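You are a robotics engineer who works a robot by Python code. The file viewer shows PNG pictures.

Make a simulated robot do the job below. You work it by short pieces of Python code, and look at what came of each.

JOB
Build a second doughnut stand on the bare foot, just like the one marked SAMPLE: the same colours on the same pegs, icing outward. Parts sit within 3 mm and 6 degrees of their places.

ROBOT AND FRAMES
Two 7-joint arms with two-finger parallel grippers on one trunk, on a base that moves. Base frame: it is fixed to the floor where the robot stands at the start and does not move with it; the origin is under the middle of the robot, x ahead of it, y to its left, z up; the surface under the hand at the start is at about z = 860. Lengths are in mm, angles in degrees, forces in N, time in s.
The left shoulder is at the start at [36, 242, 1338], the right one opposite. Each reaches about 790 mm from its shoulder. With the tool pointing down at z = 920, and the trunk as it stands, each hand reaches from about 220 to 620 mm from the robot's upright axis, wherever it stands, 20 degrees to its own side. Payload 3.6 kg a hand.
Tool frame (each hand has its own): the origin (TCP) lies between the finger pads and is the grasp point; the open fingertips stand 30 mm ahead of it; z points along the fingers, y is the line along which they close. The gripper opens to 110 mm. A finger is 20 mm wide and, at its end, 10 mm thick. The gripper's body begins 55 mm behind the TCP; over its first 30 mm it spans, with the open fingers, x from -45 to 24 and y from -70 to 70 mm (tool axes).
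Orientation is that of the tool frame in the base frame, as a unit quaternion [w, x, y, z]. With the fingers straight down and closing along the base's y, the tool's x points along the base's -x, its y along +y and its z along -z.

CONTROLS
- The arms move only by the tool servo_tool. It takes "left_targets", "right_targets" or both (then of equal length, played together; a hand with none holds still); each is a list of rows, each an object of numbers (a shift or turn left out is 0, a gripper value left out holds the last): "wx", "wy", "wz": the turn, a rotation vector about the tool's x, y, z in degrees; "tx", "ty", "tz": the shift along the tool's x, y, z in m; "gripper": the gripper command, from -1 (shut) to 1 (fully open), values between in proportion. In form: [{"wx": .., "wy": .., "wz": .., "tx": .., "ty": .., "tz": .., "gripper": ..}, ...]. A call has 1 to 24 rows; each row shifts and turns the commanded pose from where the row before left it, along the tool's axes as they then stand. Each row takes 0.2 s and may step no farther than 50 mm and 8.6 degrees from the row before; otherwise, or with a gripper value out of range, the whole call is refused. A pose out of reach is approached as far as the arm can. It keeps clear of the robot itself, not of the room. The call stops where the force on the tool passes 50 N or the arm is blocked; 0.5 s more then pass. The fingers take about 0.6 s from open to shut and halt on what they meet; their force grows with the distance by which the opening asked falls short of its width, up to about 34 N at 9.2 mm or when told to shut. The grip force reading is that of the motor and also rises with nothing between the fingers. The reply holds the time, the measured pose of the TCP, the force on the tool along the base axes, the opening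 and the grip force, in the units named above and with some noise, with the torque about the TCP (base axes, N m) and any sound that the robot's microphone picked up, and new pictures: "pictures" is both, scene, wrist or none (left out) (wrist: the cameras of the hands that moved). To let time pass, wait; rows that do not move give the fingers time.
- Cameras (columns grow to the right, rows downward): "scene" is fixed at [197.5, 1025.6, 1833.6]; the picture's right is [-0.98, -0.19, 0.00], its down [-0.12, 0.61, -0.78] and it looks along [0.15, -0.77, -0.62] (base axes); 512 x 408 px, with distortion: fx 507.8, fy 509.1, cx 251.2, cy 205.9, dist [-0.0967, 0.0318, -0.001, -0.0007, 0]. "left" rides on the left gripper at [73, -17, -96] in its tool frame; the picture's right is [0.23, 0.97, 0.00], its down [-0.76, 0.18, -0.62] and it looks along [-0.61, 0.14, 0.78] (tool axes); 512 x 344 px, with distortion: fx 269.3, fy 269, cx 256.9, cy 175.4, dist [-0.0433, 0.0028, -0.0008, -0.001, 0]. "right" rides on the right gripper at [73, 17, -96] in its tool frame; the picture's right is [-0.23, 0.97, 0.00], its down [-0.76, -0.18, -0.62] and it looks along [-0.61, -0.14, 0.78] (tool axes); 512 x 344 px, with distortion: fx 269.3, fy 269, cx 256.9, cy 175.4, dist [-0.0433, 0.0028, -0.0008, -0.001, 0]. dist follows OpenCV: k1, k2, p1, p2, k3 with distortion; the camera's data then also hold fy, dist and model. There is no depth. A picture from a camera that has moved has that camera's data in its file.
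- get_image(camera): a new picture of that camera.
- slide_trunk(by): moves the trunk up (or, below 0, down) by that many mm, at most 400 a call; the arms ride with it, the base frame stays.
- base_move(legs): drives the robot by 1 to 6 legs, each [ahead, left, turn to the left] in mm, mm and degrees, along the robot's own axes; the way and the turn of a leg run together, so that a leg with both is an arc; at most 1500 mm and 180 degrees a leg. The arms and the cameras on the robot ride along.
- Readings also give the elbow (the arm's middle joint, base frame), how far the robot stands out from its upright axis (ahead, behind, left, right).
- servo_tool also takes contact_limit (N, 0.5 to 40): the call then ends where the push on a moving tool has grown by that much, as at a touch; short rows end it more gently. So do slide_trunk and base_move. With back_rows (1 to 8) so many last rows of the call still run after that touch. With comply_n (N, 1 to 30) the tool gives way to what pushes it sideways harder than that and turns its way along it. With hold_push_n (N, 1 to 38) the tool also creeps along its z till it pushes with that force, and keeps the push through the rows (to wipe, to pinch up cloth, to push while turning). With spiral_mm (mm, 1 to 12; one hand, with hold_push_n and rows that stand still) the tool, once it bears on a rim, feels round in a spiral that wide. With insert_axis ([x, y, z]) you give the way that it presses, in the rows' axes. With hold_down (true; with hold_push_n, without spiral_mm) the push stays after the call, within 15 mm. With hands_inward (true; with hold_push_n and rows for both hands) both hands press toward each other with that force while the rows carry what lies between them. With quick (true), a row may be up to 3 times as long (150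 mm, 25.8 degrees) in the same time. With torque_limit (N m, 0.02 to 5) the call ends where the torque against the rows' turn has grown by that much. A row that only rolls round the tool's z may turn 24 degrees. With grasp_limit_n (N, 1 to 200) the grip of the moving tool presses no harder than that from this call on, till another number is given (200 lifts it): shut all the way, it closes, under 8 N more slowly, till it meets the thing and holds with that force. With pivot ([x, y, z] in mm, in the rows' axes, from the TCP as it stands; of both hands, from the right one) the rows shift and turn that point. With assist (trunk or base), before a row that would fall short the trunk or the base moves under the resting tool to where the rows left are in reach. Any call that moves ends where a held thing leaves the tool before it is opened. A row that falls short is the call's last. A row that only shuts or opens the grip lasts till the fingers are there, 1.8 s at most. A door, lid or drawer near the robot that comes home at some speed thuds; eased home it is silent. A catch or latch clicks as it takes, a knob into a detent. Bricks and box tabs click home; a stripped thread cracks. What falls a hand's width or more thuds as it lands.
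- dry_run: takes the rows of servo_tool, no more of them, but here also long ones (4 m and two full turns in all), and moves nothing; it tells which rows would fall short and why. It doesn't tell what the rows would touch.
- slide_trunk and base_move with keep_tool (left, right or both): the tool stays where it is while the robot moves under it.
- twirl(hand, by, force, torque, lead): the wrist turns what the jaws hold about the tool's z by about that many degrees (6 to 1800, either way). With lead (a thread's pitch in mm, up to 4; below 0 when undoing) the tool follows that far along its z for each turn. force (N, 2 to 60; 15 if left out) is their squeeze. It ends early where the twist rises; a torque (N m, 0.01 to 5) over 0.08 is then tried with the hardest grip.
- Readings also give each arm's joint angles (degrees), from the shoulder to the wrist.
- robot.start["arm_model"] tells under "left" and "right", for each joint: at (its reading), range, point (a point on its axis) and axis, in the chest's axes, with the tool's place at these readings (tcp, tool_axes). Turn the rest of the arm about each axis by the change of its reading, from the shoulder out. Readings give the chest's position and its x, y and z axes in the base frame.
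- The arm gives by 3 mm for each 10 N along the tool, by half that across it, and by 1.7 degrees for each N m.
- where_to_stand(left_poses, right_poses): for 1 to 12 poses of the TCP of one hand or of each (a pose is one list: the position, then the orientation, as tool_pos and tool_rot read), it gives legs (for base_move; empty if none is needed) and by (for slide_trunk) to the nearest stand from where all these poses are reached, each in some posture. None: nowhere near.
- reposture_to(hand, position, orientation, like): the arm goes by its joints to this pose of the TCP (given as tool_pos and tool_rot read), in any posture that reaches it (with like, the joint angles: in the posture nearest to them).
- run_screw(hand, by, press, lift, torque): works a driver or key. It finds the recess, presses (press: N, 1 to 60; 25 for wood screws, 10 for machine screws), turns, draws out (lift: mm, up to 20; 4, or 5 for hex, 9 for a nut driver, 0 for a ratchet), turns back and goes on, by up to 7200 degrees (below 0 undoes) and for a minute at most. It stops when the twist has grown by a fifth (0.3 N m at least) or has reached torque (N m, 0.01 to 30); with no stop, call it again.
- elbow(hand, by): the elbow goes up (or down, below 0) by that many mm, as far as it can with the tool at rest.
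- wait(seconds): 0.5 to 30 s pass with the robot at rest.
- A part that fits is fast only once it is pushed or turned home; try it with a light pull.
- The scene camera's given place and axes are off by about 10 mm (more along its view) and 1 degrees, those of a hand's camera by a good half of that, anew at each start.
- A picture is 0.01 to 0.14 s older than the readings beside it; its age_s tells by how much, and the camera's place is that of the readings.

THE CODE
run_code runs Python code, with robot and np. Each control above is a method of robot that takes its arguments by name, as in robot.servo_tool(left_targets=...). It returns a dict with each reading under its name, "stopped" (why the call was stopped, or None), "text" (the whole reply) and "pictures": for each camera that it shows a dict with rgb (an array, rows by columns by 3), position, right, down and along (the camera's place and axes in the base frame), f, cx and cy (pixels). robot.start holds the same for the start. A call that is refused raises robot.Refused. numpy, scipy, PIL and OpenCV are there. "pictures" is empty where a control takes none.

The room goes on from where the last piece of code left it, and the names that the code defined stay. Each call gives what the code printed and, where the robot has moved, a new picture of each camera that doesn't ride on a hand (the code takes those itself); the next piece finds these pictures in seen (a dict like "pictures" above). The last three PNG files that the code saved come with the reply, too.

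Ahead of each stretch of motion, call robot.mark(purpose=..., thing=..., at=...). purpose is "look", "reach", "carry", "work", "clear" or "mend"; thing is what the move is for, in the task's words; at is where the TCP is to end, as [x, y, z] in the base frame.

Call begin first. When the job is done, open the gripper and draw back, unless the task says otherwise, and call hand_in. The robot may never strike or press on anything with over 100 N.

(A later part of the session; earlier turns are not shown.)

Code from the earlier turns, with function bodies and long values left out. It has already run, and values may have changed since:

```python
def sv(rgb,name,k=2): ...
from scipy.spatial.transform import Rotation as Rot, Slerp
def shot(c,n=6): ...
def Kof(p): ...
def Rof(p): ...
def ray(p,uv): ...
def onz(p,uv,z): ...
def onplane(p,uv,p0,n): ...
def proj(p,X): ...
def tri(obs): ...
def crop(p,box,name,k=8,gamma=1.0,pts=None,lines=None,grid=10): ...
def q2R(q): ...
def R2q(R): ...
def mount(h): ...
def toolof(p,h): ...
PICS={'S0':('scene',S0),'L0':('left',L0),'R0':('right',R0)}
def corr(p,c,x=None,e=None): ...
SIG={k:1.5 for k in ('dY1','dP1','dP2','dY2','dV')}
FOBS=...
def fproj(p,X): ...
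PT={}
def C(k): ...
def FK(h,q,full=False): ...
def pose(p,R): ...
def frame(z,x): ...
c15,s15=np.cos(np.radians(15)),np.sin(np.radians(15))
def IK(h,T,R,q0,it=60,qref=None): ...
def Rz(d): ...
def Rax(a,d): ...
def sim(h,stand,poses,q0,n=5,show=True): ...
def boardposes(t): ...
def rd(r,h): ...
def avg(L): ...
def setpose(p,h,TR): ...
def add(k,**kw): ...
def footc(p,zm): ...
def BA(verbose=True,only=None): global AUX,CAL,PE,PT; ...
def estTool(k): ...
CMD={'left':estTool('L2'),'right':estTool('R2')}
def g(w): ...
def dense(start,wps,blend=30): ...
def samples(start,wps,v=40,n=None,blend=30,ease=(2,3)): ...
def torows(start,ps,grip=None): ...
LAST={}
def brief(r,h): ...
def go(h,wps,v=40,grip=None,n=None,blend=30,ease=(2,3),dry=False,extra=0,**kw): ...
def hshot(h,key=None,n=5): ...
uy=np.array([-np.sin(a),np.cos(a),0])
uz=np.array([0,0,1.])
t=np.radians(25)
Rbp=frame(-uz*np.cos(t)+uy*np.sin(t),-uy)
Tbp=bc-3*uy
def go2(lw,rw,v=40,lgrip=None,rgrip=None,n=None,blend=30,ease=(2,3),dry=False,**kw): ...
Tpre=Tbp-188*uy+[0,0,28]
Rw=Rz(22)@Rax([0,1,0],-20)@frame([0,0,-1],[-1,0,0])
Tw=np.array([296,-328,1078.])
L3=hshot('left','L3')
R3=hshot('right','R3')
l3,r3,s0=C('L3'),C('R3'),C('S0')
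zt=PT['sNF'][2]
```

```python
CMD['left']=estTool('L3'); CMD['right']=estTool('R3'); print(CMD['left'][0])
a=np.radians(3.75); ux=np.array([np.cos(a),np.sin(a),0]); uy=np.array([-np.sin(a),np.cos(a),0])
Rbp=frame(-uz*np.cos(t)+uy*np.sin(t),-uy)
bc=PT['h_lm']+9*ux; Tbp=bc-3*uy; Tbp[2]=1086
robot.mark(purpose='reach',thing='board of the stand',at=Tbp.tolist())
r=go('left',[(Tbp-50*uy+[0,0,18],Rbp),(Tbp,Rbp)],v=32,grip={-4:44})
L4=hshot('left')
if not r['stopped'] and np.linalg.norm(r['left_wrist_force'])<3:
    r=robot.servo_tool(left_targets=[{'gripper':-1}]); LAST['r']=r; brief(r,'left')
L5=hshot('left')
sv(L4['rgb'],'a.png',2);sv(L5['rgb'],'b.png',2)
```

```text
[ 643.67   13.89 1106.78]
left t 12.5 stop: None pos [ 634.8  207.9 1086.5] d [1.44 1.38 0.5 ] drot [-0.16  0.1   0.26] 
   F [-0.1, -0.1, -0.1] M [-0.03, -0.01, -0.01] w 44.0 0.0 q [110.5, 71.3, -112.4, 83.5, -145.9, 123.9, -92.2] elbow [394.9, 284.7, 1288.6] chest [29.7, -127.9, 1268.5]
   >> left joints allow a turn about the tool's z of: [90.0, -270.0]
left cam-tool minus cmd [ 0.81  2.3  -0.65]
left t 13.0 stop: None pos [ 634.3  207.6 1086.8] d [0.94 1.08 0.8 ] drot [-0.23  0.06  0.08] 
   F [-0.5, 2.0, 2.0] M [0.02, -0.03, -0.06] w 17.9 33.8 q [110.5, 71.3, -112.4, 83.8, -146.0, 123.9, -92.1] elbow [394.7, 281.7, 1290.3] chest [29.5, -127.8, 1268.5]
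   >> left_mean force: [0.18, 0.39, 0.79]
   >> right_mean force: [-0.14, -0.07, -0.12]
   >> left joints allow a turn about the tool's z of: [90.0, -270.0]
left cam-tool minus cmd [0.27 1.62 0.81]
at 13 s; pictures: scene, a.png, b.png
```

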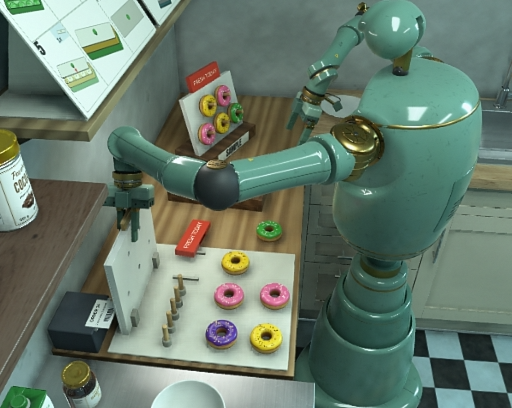

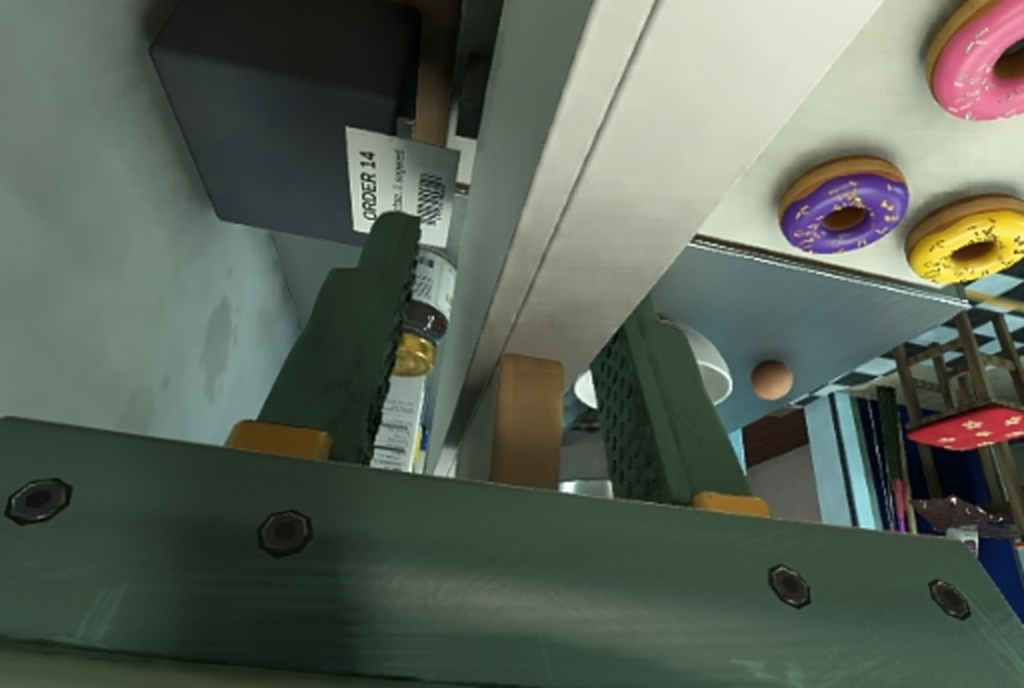

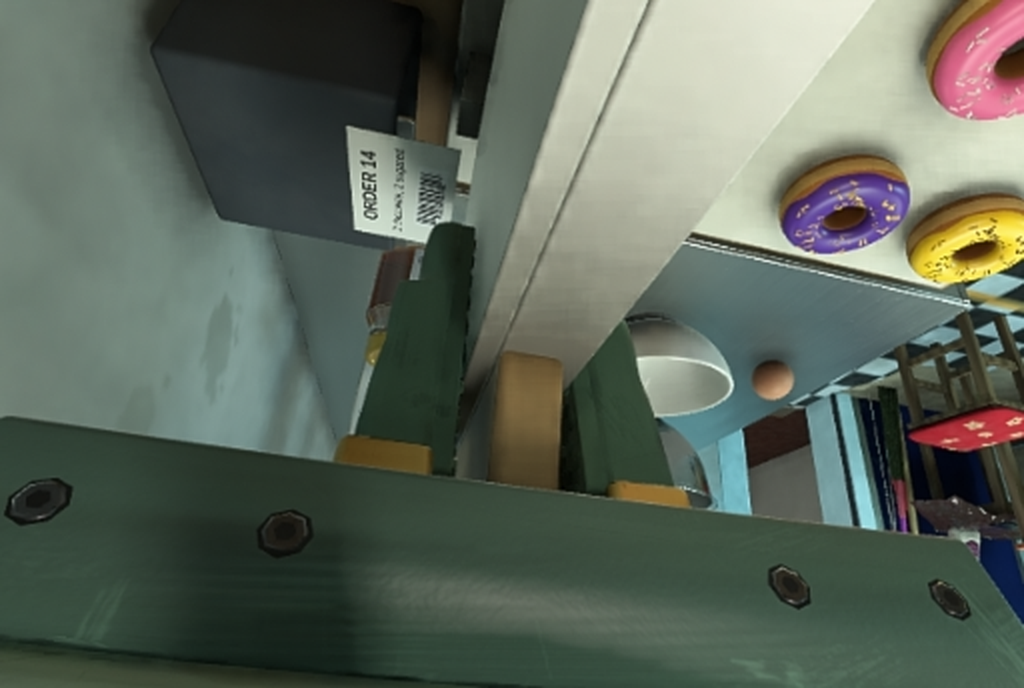

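```python
CMD['left']=(np.array([634.2,208.1,1086.4]),Rot.from_rotvec(np.radians([-0.15,0.06,0.1])).as_matrix()@Rbp)
Rb0=np.c_[uy,-ux,uz]; Ob0=np.array([634.1,209.5,863.])
gT=Rb0.T@(CMD['left'][0]-Ob0); gR=Rb0.T@Rbp
Rb1=Rz(-0.69)@Rax([1,0,0],15); uB,nB,upB=Rb1.T
slotc=np.array([531.3,-244.3,902.])
def bpose(d,off=(0,0,0)): return slotc+upB*d+Rb1@gT+np.array(off,float),Rb1@gR
print(gT,bpose(12))
W=[(CMD['left'][0]+[0,0,62],Rbp),([628,70,1150],Rz(-18)@Rbp),([562,-190,1150],Rax([1,0,0],8)@Rz(-78)@Rbp),bpose(34),bpose(12)]
go('left',W,dry=True)
robot.mark(purpose='carry',thing='board into the slot of the bare foot',at=bpose(-28)[0].tolist())
r=go('left',W[:1],v=22,ease=(2,1))
if not r['stopped']:
    r=go('left',W[1:],v=32,ease=(2,5))
R4=hshot('right');L6=hshot('left');S4=shot('scene',8)
sv(R4['rgb'],'a.png',2.5);sv(L6['rgb'],'b.png',2)
```

```text
[ -1.4   -0.01 223.4 ] (array([ 529.16, -305.21, 1129.38]), array([[-0.9 ,  0.01,  0.43],
       [ 0.12,  0.97,  0.23],
       [-0.41,  0.26, -0.88]]))
19 rows
every row is in reach
left t 14.5 stop: None pos [ 633.2  207.9 1146.7] d [-1.  -0.2 -1.7] drot [ 0.01 -0.21  0.19] 
   F [-0.2, 0.2, -5.5] M [-0.01, 0.02, 0.0] w 17.9 34.5 q [121.7, 70.3, -116.2, 83.0, -151.3, 135.4, -102.3] elbow [392.0, 278.4, 1312.5] chest [30.6, -127.8, 1268.2]
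   >> left joints allow a turn about the tool's z of: [80.0, -280.0]
left t 19.6 stop: None pos [ 528.7 -305.2 1127.4] d [-0.46  0.01 -1.98] drot [ 0.03  0.18 -0.2 ] 
   F [0.5, 0.1, -5.7] M [-0.14, 0.02, 0.0] w 17.9 34.1 q [109.9, 3.9, -107.8, 72.6, -133.5, 115.1, -129.6] elbow [425.9, -62.0, 1338.4] chest [29.7, -128.4, 1268.2]
   >> left joints allow a turn about the tool's z of: [50.0, -310.0]
right cam-tool minus cmd [ 0.03  0.8  -0.3 ]
left cam-tool minus cmd [-1.35  0.93 -1.18]
at 20 s; pictures: scene, a.png, b.png
```

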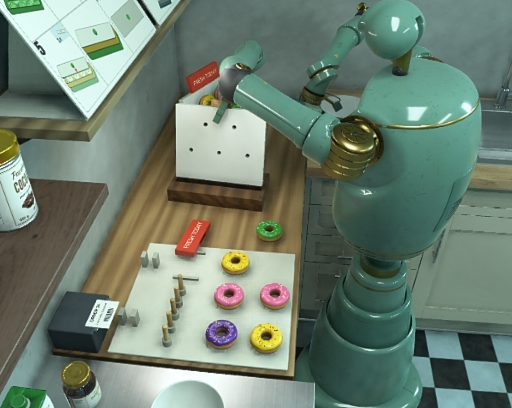

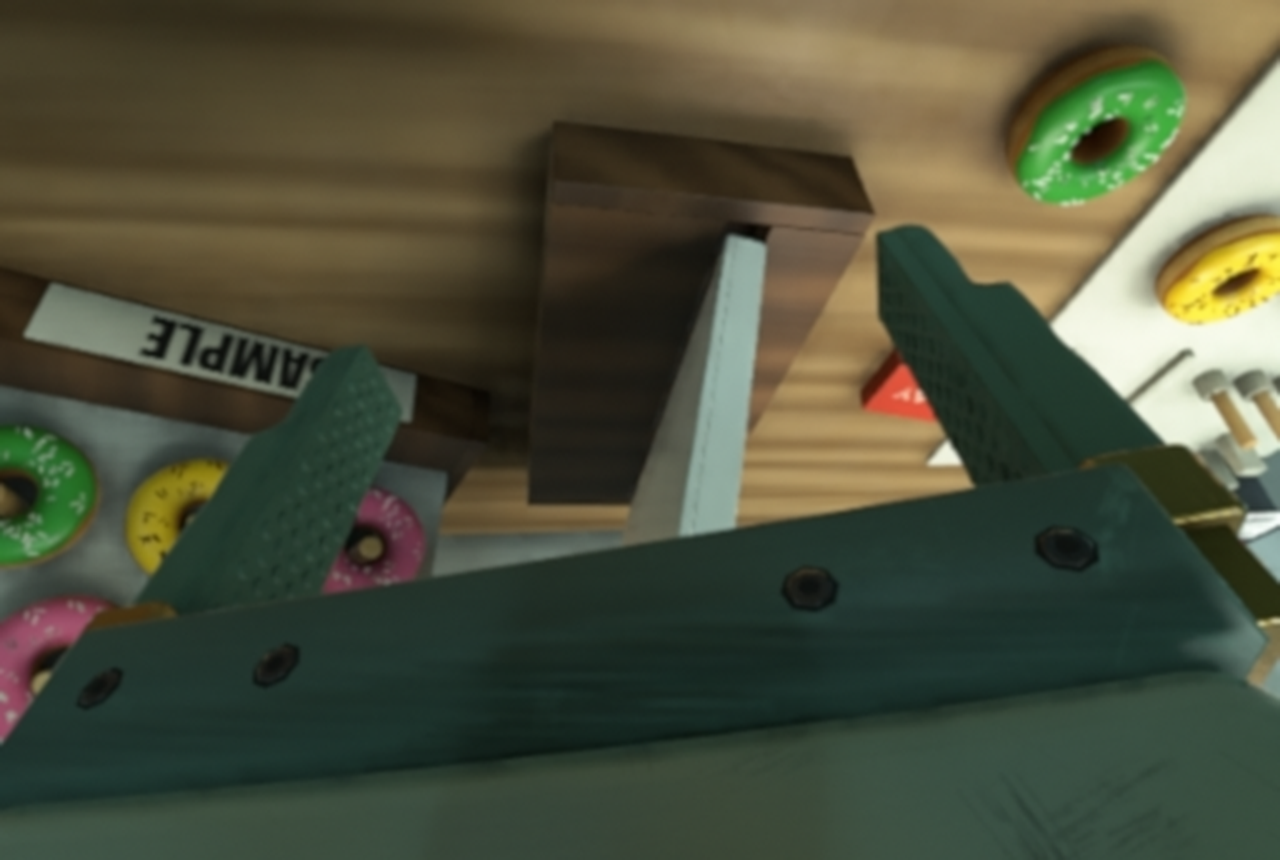

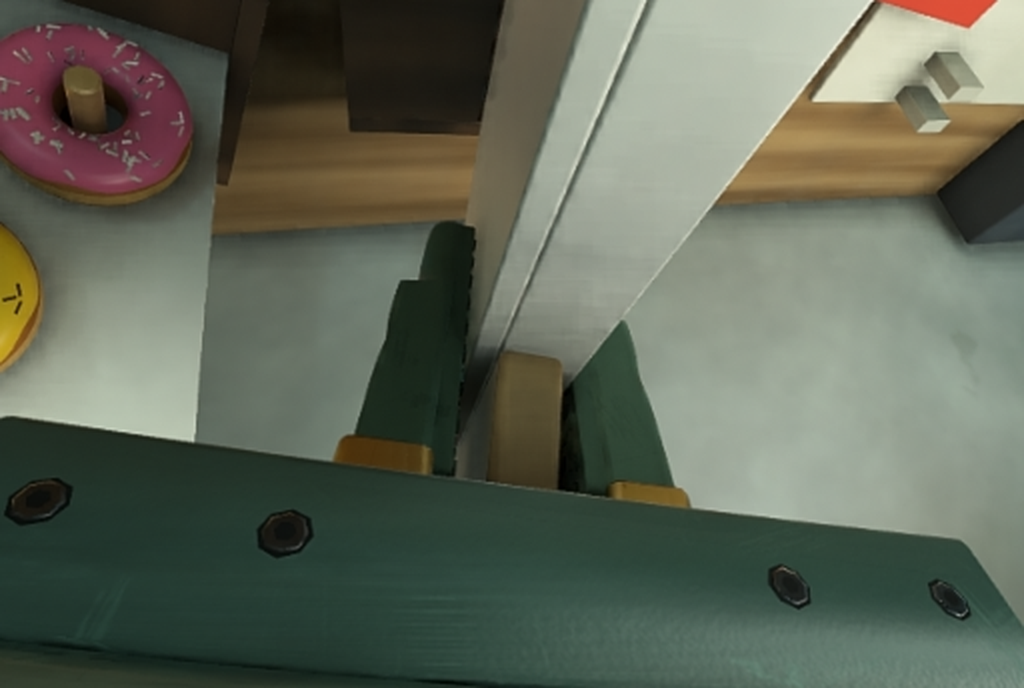

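```python
r3=C('R3');r4=dict(r3);r4['rgb']=R4['rgb']; s0=C('S0'); l6=corr(L6,'left')
def boardpts(O,Rb,w=138,h=237,tk=9):
    return {(i,j,k):O+Rb@np.array([i*w,j*tk,k*h]) for i in (-1,1) for j in (-1,1) for k in (0,1)}
def seg(p,A,B,n=12): return fproj(p,np.linspace(A,B,n))
def boxlines(p,B):
    ks=list(B); return [seg(p,B[a],B[b]) for a in ks for b in ks if a<b and sum(x!=y for x,y in zip(a,b))==1]
O=slotc+upB*12+[-0.9,0.4,-1.6]; B=boardpts(O,Rb1)
crop(r4,(240,75,330,215),'a.png',9,0.55,pts=fproj(r4,list(B.values())))
holes={'ll':(90,96.5),'lm':(0,96.5),'lr':(-90,96.5),'ul':(45,181.7),'ur':(-45,181.7)}
crop(S4,(160,95,280,215),'b.png',10,0.6,pts=fproj(s0,list(B.values())+[O+Rb1@np.array([u,9,v]) for u,v in holes.values()]))
crop(L6,(160,0,280,130),'c.png',8,0.5,pts=fproj(l6,[B[(1,-1,0)],[669.3,-256.5,902],[680.6,-336.7,902]]))
```

```text
at 20 s; pictures: a.png, b.png, c.png
```

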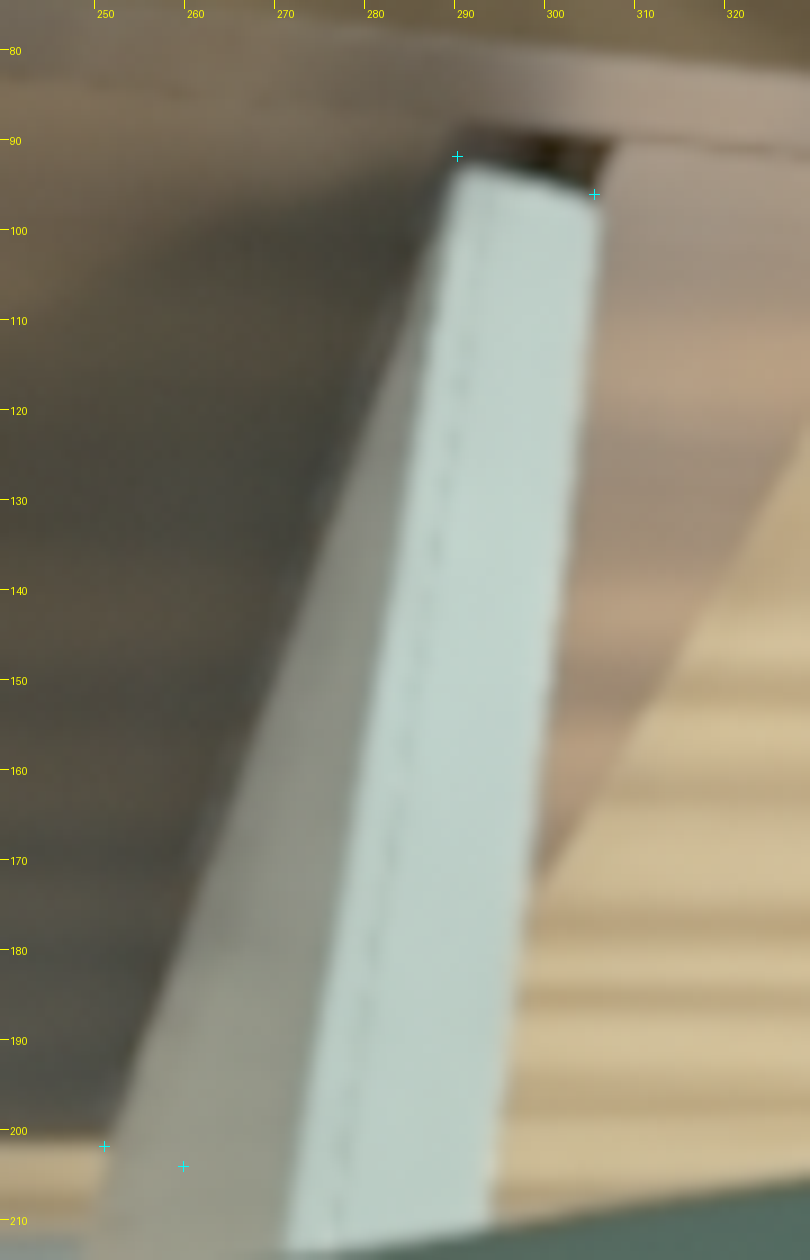

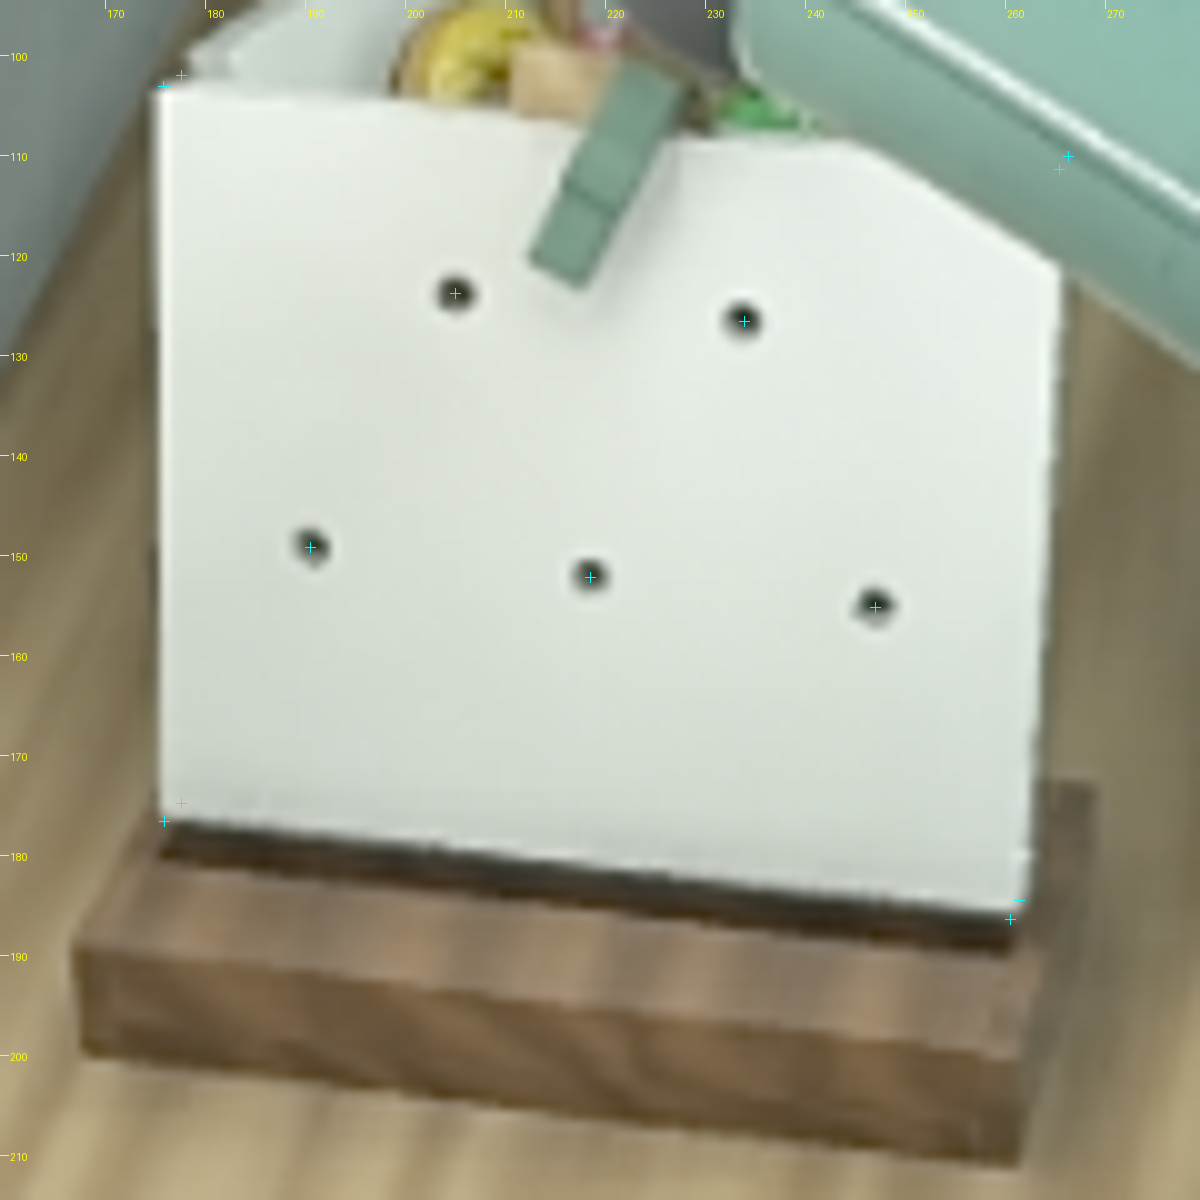

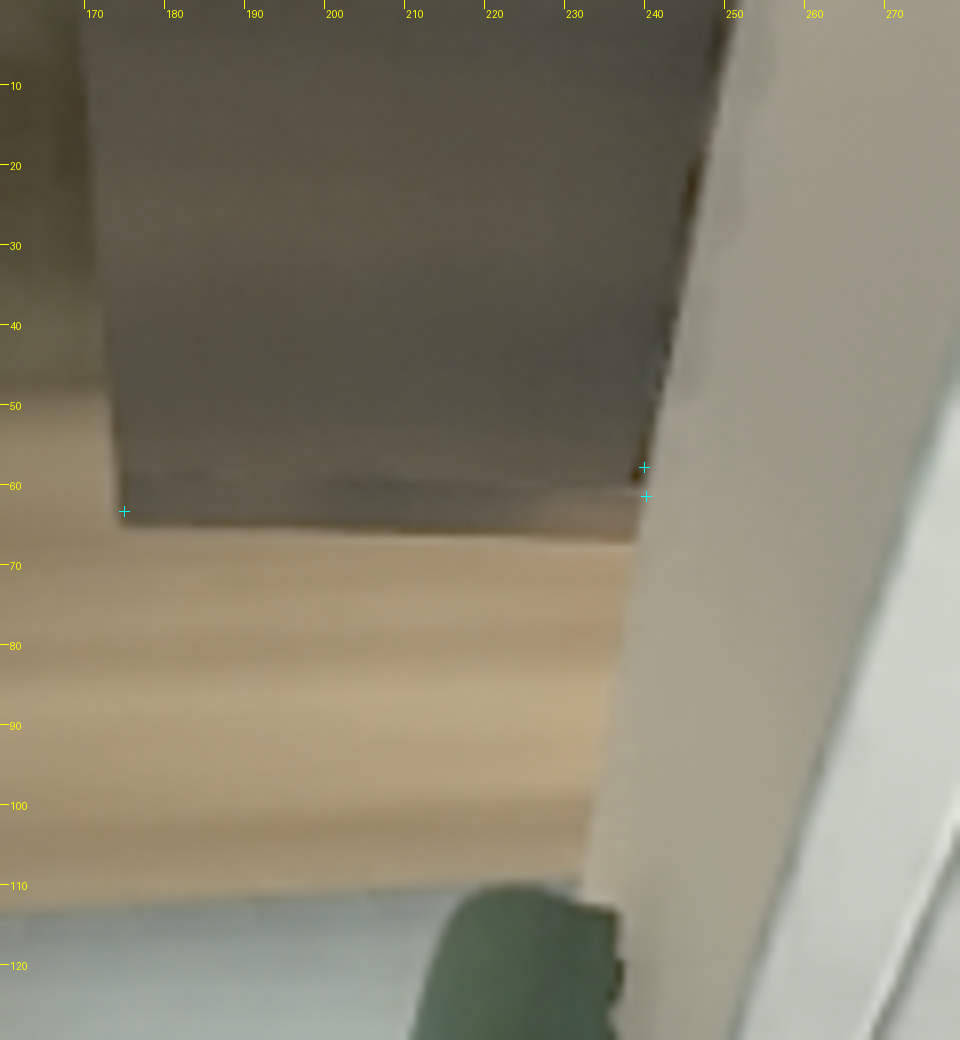

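```python
off=np.array([1.6,-0.4,0])
robot.mark(purpose='carry',thing='board into the slot of the bare foot',at=bpose(-32,off)[0].tolist())
r=go('left',[bpose(6,off),bpose(-40,off)],v=4,blend=2,ease=(0,0),contact_limit=8)
T,R=rd(r,'left'); print('depth',Rb1.T@(T-bpose(0)[0]))
R4=hshot('right');S4=shot('scene',6)
crop(R4,(200,40,370,215),'a.png',5,0.55);crop(S4,(160,95,280,215),'b.png',7,0.6)
```

```text
left t 23.0 stop: stopped in row 14 (left hand): the force on the tool changed by as much as was asked; the commanded pose now lies on the row's line, as far along as the tool got pos [ 531.  -294.2 1084.5] d [ 0.08 -2.04  5.35] drot [-0.02  0.04  0.01] 
   F [-0.3, -0.1, -4.3] M [-0.14, -0.06, 0.0] w 17.9 34.4 q [105.7, 5.8, -109.2, 75.5, -135.3, 111.3, -124.9] elbow [434.7, -57.5, 1315.6] chest [29.6, -128.3, 1268.2]
   >> left joints allow a turn about the tool's z of: [50.0, -310.0]
   >> stopped in row 14 (left hand): the force on the tool changed by as much as was asked; the commanded pose now lies on the row's line, as far along as the tool got
depth [  1.7   -0.96 -34.2 ]
right cam-tool minus cmd [-0.07  0.91 -0.3 ]
at 23 s; pictures: scene, a.png, b.png
```

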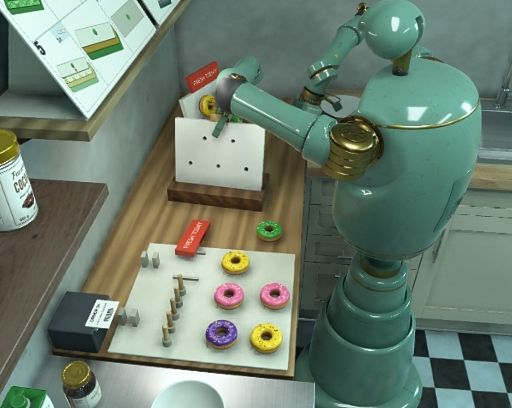

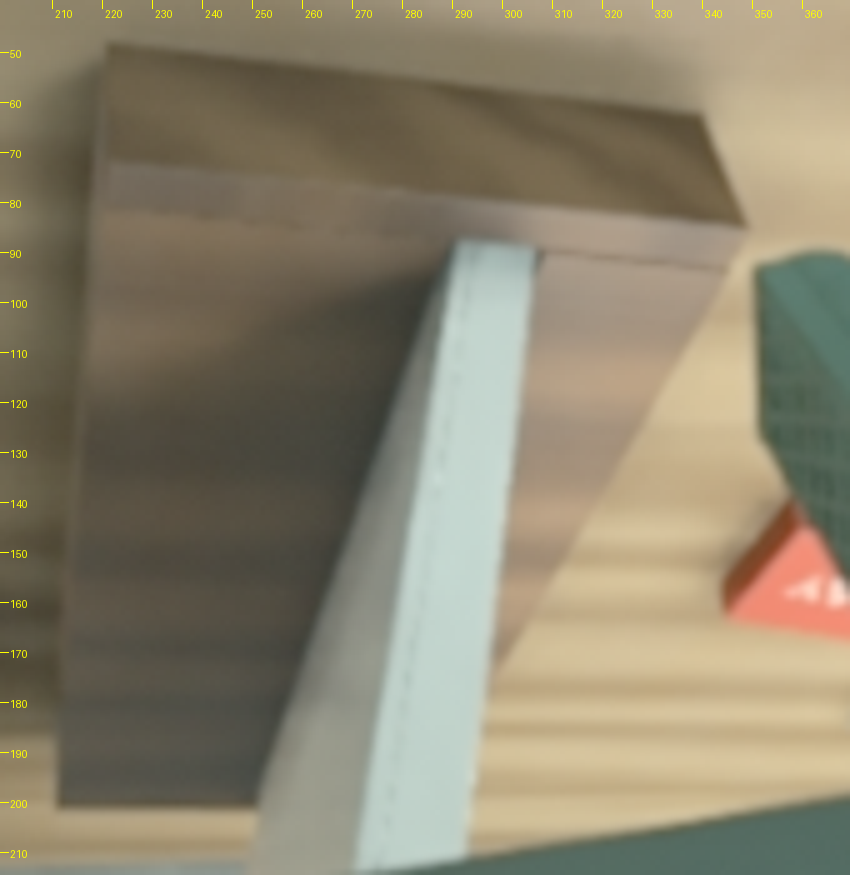

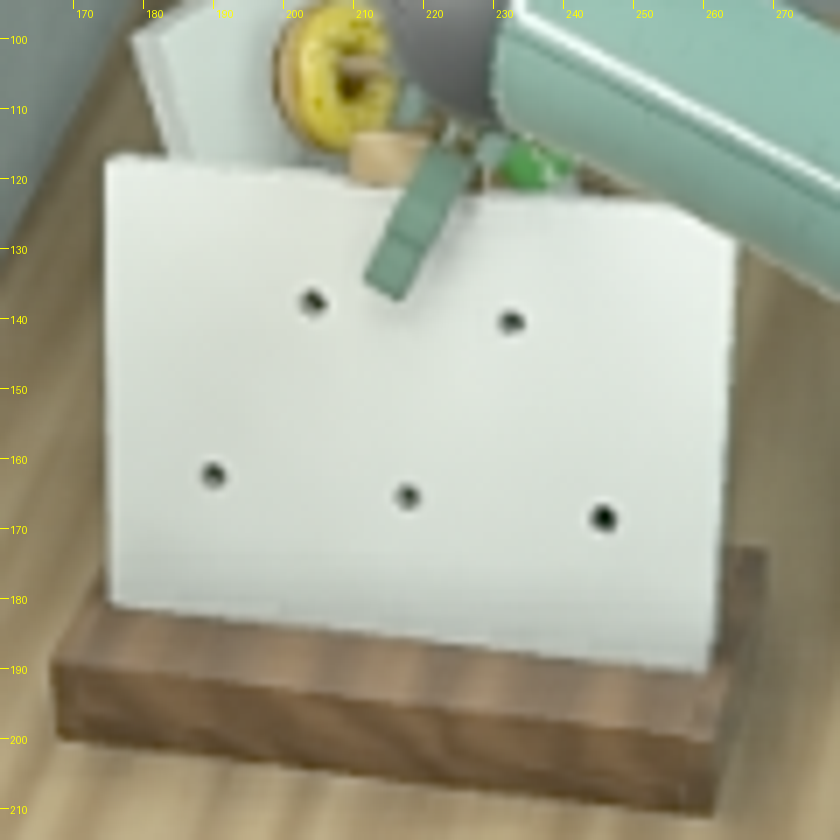

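```python
b1=onz(s0,(199,156),902);b2=onz(s0,(242.5,122.5),902);u=(b2-b1)/np.linalg.norm(b2-b1)
for b,uv in ((b1,(182.5,101)),(b2,(229,70))):
    tt=onplane(s0,uv,b,u); print('sample top',tt,np.linalg.norm(tt-b))
T0=CMD['left'][0].copy(); Rbf=Rb1@gR; CMD['left']=(T0,Rbf)
robot.mark(purpose='work',thing='press the board home in the foot',at=(T0-upB*2).tolist())
r=go('left',[(T0-upB*8,Rbf)],v=2,ease=(0,0),extra=2)
T,R=rd(r,'left'); print('depth',Rb1.T@(T-bpose(0)[0]),'F',Rb1.T@r['left_wrist_force'])
L7=hshot('left'); sv(L7['rgb'],'a.png',2)
```

```text
sample top [ 682.59 -411.38 1095.79] 201.04724691431764
sample top [ 583.66 -674.62 1101.25] 207.29618205385427
left t 24.2 stop: None pos [ 532.  -295.  1084.6] d [ 0.98 -2.87  7.83] drot [ 0.12  0.05 -0.07] 
   F [4.1, -3.1, 15.3] M [0.16, 0.24, -0.01] w 17.9 34.4 q [105.6, 5.6, -109.4, 75.0, -135.1, 111.2, -125.2] elbow [433.4, -58.0, 1315.8] chest [29.2, -127.4, 1268.8]
   >> left_mean force: [4.56, -3.32, 14.17]
   >> right_mean force: [-0.12, 0.4, 0.05]
   >> left joints allow a turn about the tool's z of: [50.0, -310.0]
depth [  2.71  -1.69 -33.9 ] F [ 4.14  1.01 15.57]
left cam-tool minus cmd [ 1.54 -1.93  7.48]
at 24 s; pictures: scene, a.png
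```

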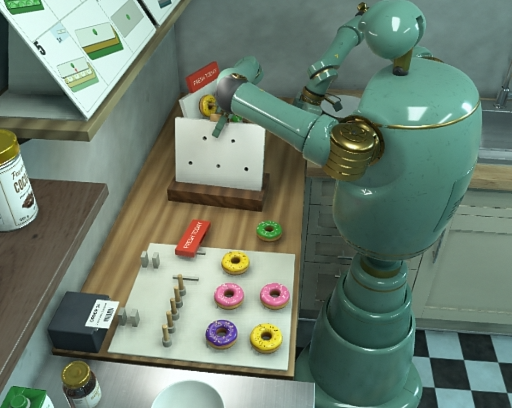

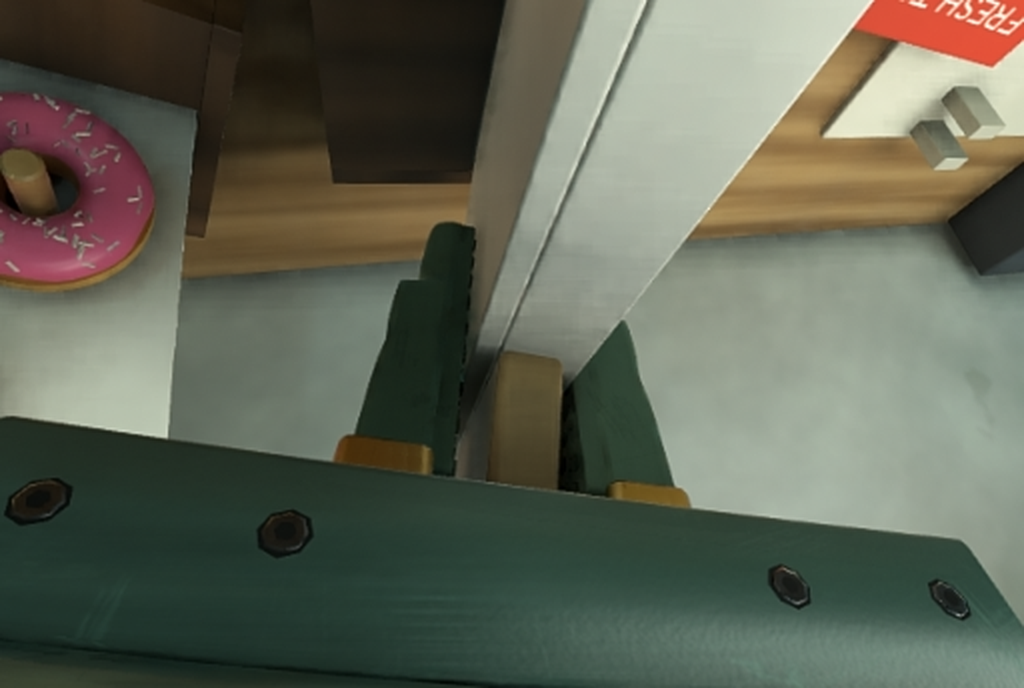

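```python
robot.mark(purpose='work',thing='try the board with a light pull',at=(T0+upB*1).tolist())
r=go('left',[(T0+upB*3,Rbf)],v=4,ease=(0,0),extra=2)
T,R=rd(r,'left'); print('depth',Rb1.T@(T-bpose(0)[0]),'F',Rb1.T@r['left_wrist_force'])
```

```text
left t 25.3 stop: None pos [ 530.3 -295.7 1087.8] d [-0.69 -0.72  0.4 ] drot [-0.02 -0.07 -0.  ] 
   F [0.7, -0.2, -5.6] M [-0.13, -0.03, -0.01] w 17.9 33.6 q [106.2, 5.6, -109.4, 75.5, -134.9, 111.3, -124.9] elbow [433.6, -56.6, 1318.0] chest [30.5, -128.2, 1267.3]
   >> left_mean force: [0.38, -0.13, -5.85]
   >> right_mean force: [0.07, -0.06, -0.23]
   >> left joints allow a turn about the tool's z of: [50.0, -310.0]
depth [  1.02  -1.56 -30.63] F [ 0.7  -1.63 -5.36]
at 25 s; pictures: scene
```

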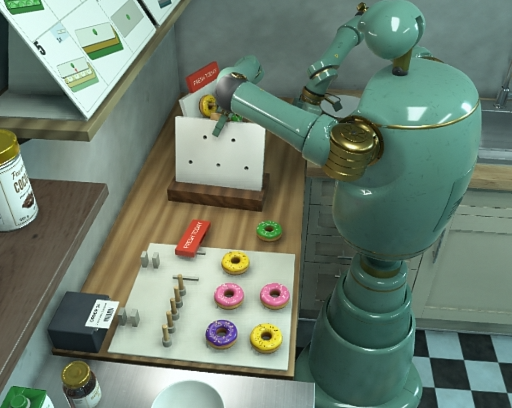

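```python
L8=hshot('left')
crop(L6,(0,0,140,120),'a.png',8,0.6); crop(L7,(0,0,140,150),'b.png',7,0.6); crop(R3,(0,100,200,300),'c.png',6,0.7)
```

```text
left cam-tool minus cmd [-0.23  0.02  1.18]
at 25 s; pictures: a.png, b.png, c.png
```

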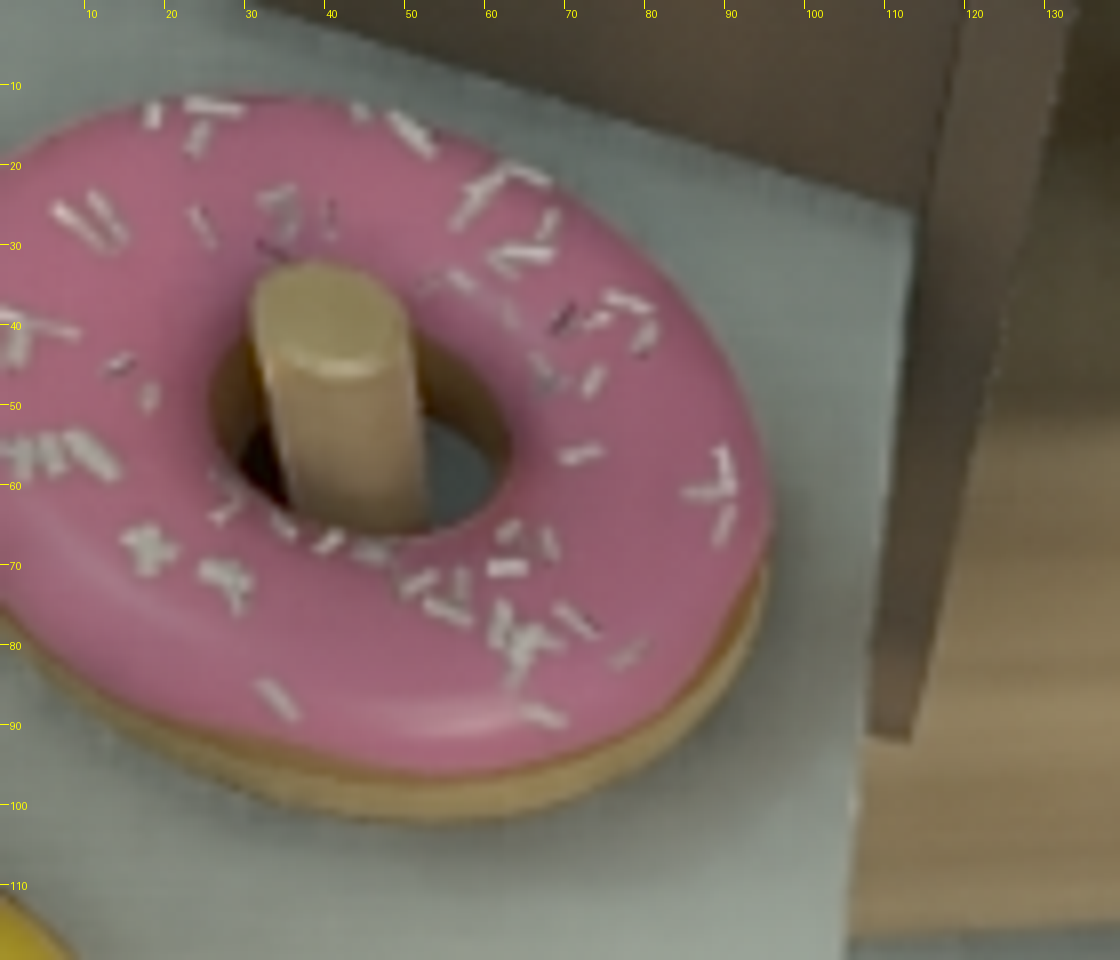

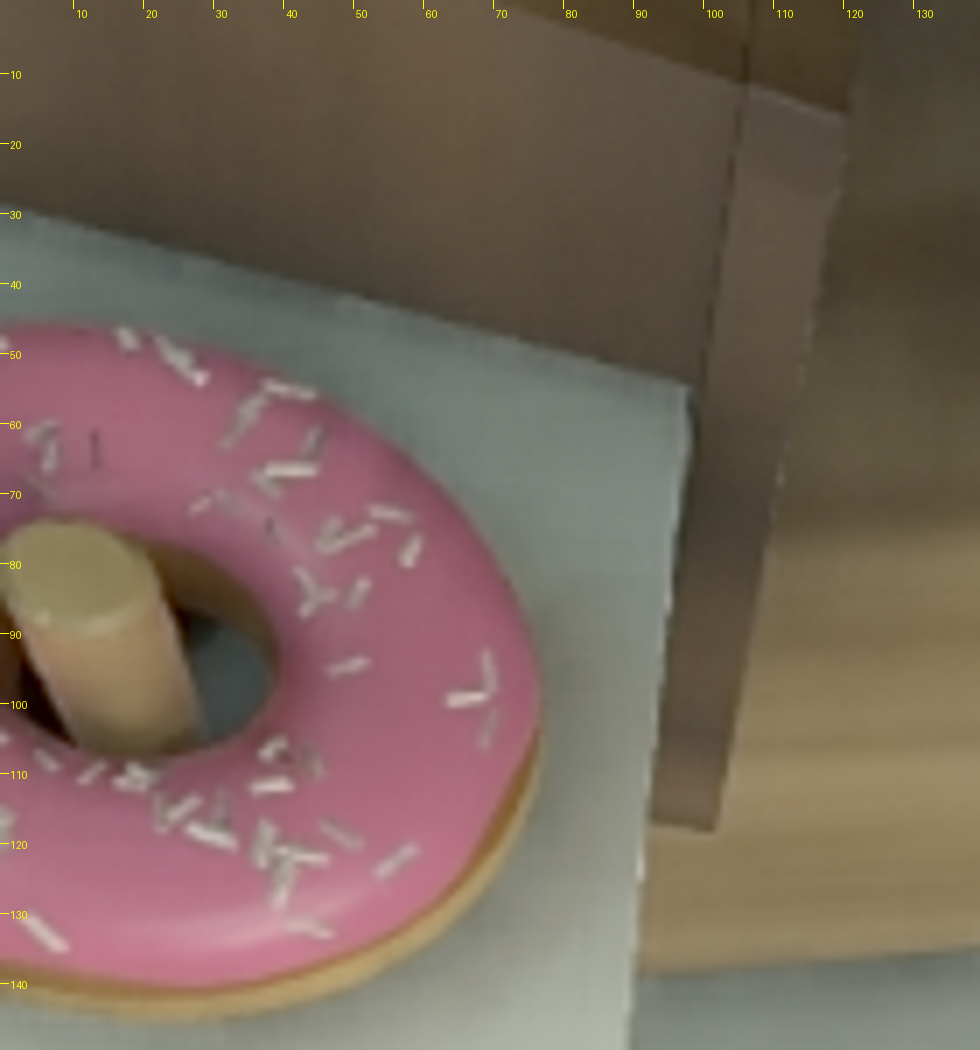

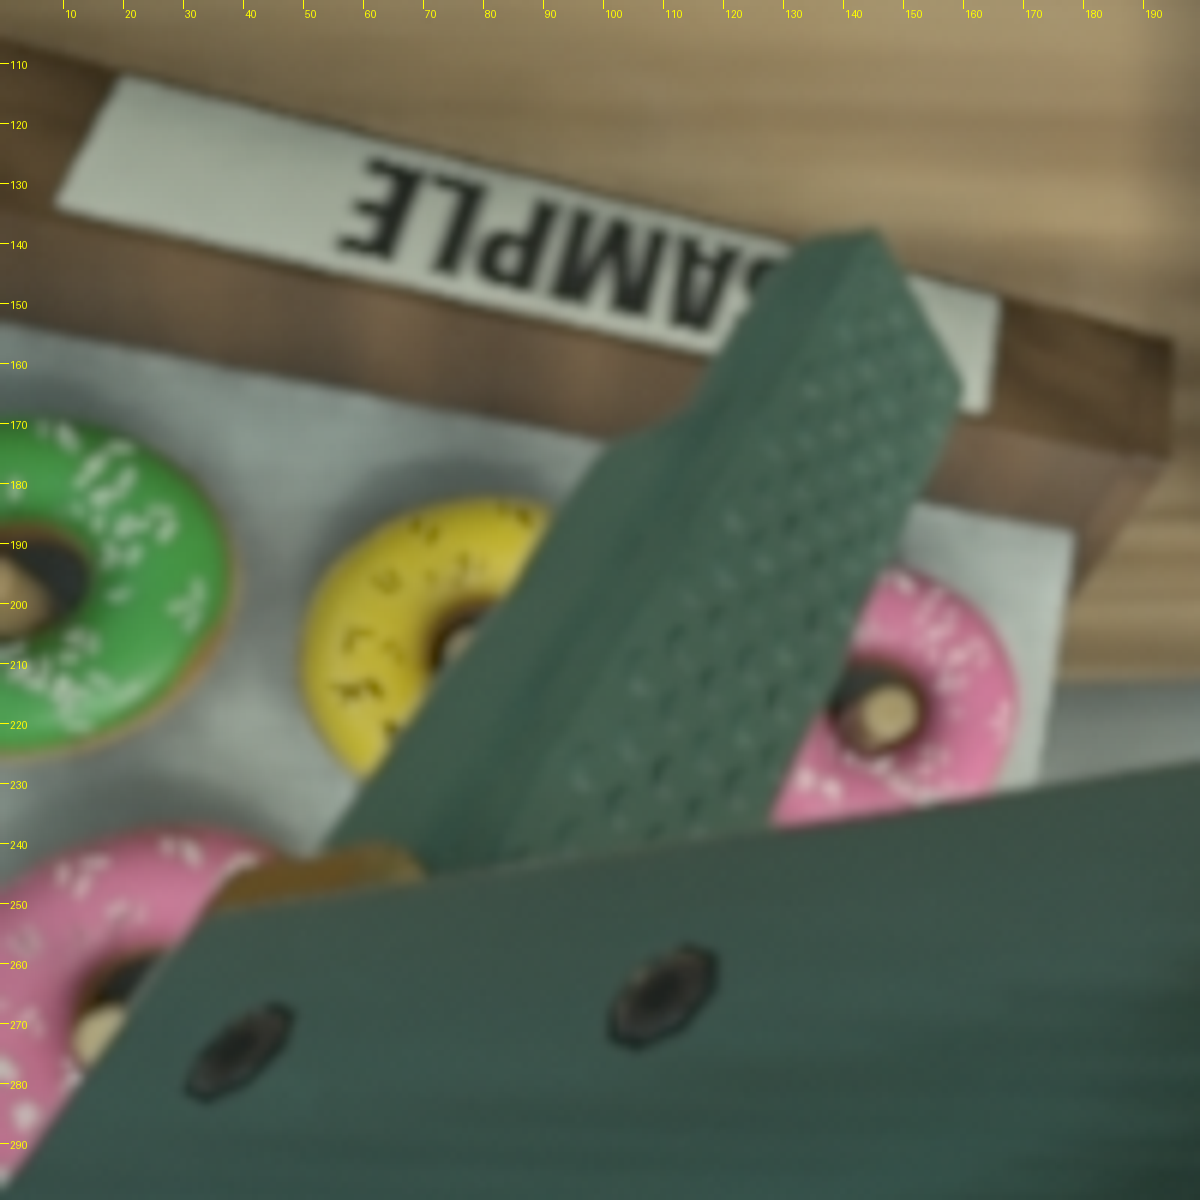

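```python
PICS.update(L6=('left',L6),L7=('left',L7))
add('L6',speg=(41.1,39.3),sbc=(113.9,26.2),sBk=(113.4,92.4),fFBt=(174.5,65.3),matFR=(405.6,50.2),sgFL=(484.7,13.7))
add('L7',speg=(10.1,81.8),sbc=(97.8,54.9),smt=(121.2,16.1),sBk=(101.8,118.4),fFBt=(166.2,91.2),matFR=(410.6,67.2),sgFL=(494.6,33.2))
add('R3',speg=(147.7,218.2),sbc=(178.8,188.2),fFBt=(210.3,201.2))
add('S0',speg=(213.6,132),sbc=(199,156),sBk=(174.5,149),fFBt=(180.5,163.3))
SIG['sbc']=1.2
BA(only=['speg','sbc','sBk','fFBt','smt','fNFt','fNBt','fFFt','sNF','sFF','matFR','sgFL','peg1','peg5','bTRf','h_lm','h_ur'])
s0=C('S0')
bk=PT['sBk']-PT['smt']; bk[2]=0; print(np.linalg.norm(bk)); bk/=np.linalg.norm(bk); us=np.cross(uz,bk)
Rs=np.c_[us,-bk*c15+uz*s15,bk*s15+uz*c15]
print('sample peg tip from foot front top corner (u,n,up)',Rs.T@(PT['speg']-PT['smt']),'board corner',Rs.T@(PT['sbc']-PT['smt']))
tl=onplane(s0,(182.5,101),PT['sbc'],us); print('sample top left',Rs.T@(tl-PT['smt']), Rs.T@(onplane(s0,(182.5,101),PT['sbc'],Rs[:,1])-PT['smt']))
Tq,Rq=estTool('L7'); O=Tq-Rb1@gT
print('mine hole',Rb1.T@(O+Rb1@[90,9,96.5]-PT['fFFt']),'top',Rb1.T@(O+Rb1@[138,9,237]-PT['fFFt']))
l7=C('L7'); print('sample left edge',[Rs.T@(onplane(l7,uv,PT['sbc'],us)-PT['smt']) for uv in [(94.7,90),(89.3,149)]])
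```

```text
left [[0.5, 0.0], [0.1, -0.1], [0.1, 0.3], [-0.8, 1.1], [-0.7, 0.3], [-1.2, 0.4], [0.3, -0.0]]
right [[0.0, -0.6], [0.4, 0.3], [-0.4, 0.2], [-0.7, -0.7]]
peg1 [528.1 192.6 928.2] L0[0.3, 0.0] S0[-0.2, -0.1] R0[-0.2, 0.0] L1[-0.1, -0.0] L3[0.1, 0.2]
peg5 [517.8 352.1 928.2] L0[0.1, 0.1] S0[-0.0, -0.0] L3[0.1, -0.2]
matFR [673.1  21.9 863.9] L0[-0.1, -0.0] R0[0.2, -0.4] R3[0.2, -1.1] L6[-0.2, -0.1] L7[-0.2, 0.7]
sgFL [582.6  66.4 893.9] L0[-0.1, -0.1] R0[0.2, 0.1] S0[-0.1, -0.4] L3[-0.2, -0.1] L6[-0.5, -0.1] L7[0.6, -0.2]
fNFt [ 381.4 -184.2  902.4] L1[-0.2, -0.1] L2[-0.0, -0.1] R2[-0.1, 0.1] R1[-0.1, -0.3] S0[-0.2, -0.4] R0[0.0, -0.1] R3[0.1, 0.4]
fNBt [ 379.5 -333.2  902.4] L1[-0.2, -0.2] R2[-0.0, 0.2] R1[-0.0, -0.0] S0[0.0, 0.3] R0[-0.2, -0.1] R3[0.3, 0.0]
sNF [ 392.6 -231.9  902.7] L1[0.6, -0.1] L2[-0.1, -0.1] R2[-0.1, 0.0] R1[0.1, -0.1] S0[-0.3, 0.4] R0[0.2, -0.0] R3[-0.6, -0.2]
sFF [ 672.8 -235.4  902.5] L1[0.1, -0.0] S0[0.1, 0.2] R3[-0.2, -0.1]
fFFt [ 684.1 -187.1  902.4] L1[0.1, -0.0] S0[0.2, 0.1] R3[0.1, 0.2]
smt [ 592.1 -365.4  902.3] L1[-0.3, 0.4] R1[0.6, 0.3] S0[0.3, 0.1] R3[-0.1, 0.5] L7[0.1, -0.3]
h_lm [624.5 209.  960.3] L1[0.1, 0.0] S0[0.0, -0.2]
h_ur [ 627.8  164.  1045.6] L1[-0.0, 0.0] S0[0.1, 0.1]
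bTRf [ 633.5   71.1 1100.5] L3[0.0, -0.0] S0[-0.2, -0.0]
speg [ 587.8 -430.9  979.6] L6[-0.1, -0.0] L7[0.1, 0.0] R3[-0.1, 0.1] S0[0.1, 0.1]
sbc [ 633.7 -395.4  901.6] L6[0.1, 0.4] L7[0.2, -0.4] R3[-0.6, 0.0] S0[0.2, -0.2]
sBk [ 730.  -419.3  903.7] L6[0.3, -0.0] L7[-0.3, 0.0] S0[-0.0, 0.0]
fFBt [ 684.2 -337.6  902.1] L6[0.3, 0.1] L7[-0.2, -0.2] R3[-0.2, 0.1] S0[-0.1, -0.1]
{'scene': array([ -3.75,   2.25, -15.9 ,   0.81,   0.6 ,   0.12]), 'left': array([ 1.06,  0.74,  8.13, -0.35,  0.42,  0.57]), 'right': array([ 4.65,  4.44, -1.04, -0.11,  0.26,  0.18])} [863.61  29.34] cost 66.78092728365496 
sd [3.81 3.4  3.34 0.13 0.15 0.14 0.39 0.68 0.78 0.11 0.11 0.09 0.5  0.74 0.86 0.11 0.11 0.09 1.21 0.9 ] pt sd [0.71 0.81 1.13]
{'L0': array([ 0.41,  0.13, -0.32, -0.01,  0.02,  0.04]), 'R0': array([ 0.71, -0.19, -0.29,  0.02,  0.04,  0.  ]), 'L1': array([-0.19, -0.19,  0.24, -0.01, -0.04, -0.04]), 'L2': array([ 0.05,  0.62,  0.02, -0.04, -0.  , -0.  ]), 'R1': array([-0.04, -0.05, -0.22, -0.  , -0.  , -0.01]), 'R2': array([ 0.28,  1.05,  0.22, -0.05,  0.02,  0.02]), 'L3': array([ 0.31, -0.75, -0.35,  0.05,  0.05, -0.02]), 'R3': array([-0.33, -0.03,  0.01,  0.02, -0.04, -0.01]), 'L6': array([-0.15, -0.32,  0.98, -0.01, -0.03, -0.04]), 'L7': array([ 0.5 , -0.75, -1.43,  0.04,  0.03,  0.06])}
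148.06184235228937
sample peg tip from foot front top corner (u,n,up) [-62.55   0.87  79.79] board corner [-12.79 -48.14  12.22]
sample top left [-12.79 -50.85 212.95] [ -9.99 -48.14 214.06]
mine hole [-60.84 -49.2   77.03] top [-12.84 -49.2  217.53]
sample left edge [array([-12.79, -23.49,  61.2 ]), array([-12.79,  -6.41, 117.44])]
at 25 s; pictures: none, as the robot has not moved
```

```python
T1=T0+nB*0.8
robot.mark(purpose='work',thing='lift the board clear and press it home again',at=(T1-upB*1).tolist())
r=go('left',[(T1+upB*38,Rbf)],v=12,ease=(1,1))
r=go('left',[(T1-upB*6,Rbf)],v=5,ease=(0,0),contact_limit=10)
T,R=rd(r,'left'); dd=Rb1.T@(T-bpose(0)[0]); print('depth',dd,'F',Rb1.T@r['left_wrist_force'])
if dd[2]<-31:
    T1=T.copy(); CMD['left']=(T1,Rbf)
    r=go('left',[(T1-upB*14+uB*1.3,Rbf)],v=3,ease=(0,1),extra=3)
    T,R=rd(r,'left'); print('depth',Rb1.T@(T-bpose(0)[0]),'F',Rb1.T@r['left_wrist_force'])
R4=hshot('right');L8=hshot('left')
crop(R4,(260,70,330,130),'a.png',12,0.55);sv(L8['rgb'],'b.png',2)
```

```text
left t 26.5 stop: None pos [ 531.5 -303.4 1121.4] d [ 0.61 -0.14 -0.01] drot [ 0.01  0.17 -0.09] 
   F [0.6, -0.6, -6.6] M [-0.17, -0.01, 0.02] w 17.9 34.3 q [109.9, 3.9, -109.0, 72.7, -132.2, 113.4, -128.5] elbow [426.4, -64.0, 1339.7] chest [30.5, -128.2, 1267.4]
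   >> left joints allow a turn about the tool's z of: [50.0, -310.0]
left t 29.0 stop: stopped in row 9 (left hand): the force on the tool changed by as much as was asked; the commanded pose now lies on the row's line, as far along as the tool got pos [ 531.9 -292.4 1084.7] d [ 0.87 -0.53  5.79] drot [-0.21  0.18 -0.13] 
   F [-0.6, -1.2, -3.7] M [-0.25, 0.07, -0.05] w 17.9 33.9 q [106.4, 6.1, -110.1, 76.3, -133.9, 110.0, -123.9] elbow [434.8, -52.1, 1320.6] chest [30.4, -128.3, 1267.4]
   >> left joints allow a turn about the tool's z of: [50.0, -310.0]
   >> stopped in row 9 (left hand): the force on the tool changed by as much as was asked; the commanded pose now lies on the row's line, as far along as the tool got
depth [  2.58   0.84 -34.48] F [-0.59 -2.12 -3.26]
left t 30.9 stop: None pos [ 530.7 -294.  1085.1] d [-2.54 -5.21 13.92] drot [ 0.01  0.06 -0.1 ] 
   F [6.1, -7.5, 26.1] M [0.14, 0.37, 0.04] w 17.9 34.0 q [106.3, 5.7, -110.3, 75.5, -133.7, 109.9, -124.3] elbow [431.4, -53.0, 1318.7] chest [28.0, -128.3, 1268.7]
   >> left_mean force: [4.9, -6.94, 25.71]
   >> right_mean force: [0.05, 0.18, -0.67]
   >> left joints allow a turn about the tool's z of: [50.0, -310.0]
depth [  1.4   -0.61 -33.67] F [ 6.19 -0.42 27.13]
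right cam-tool minus cmd [-0.41  0.21 -0.95]
left cam-tool minus cmd [-1.3  -3.99 14.19]
at 31 s; pictures: scene, a.png, b.png
```

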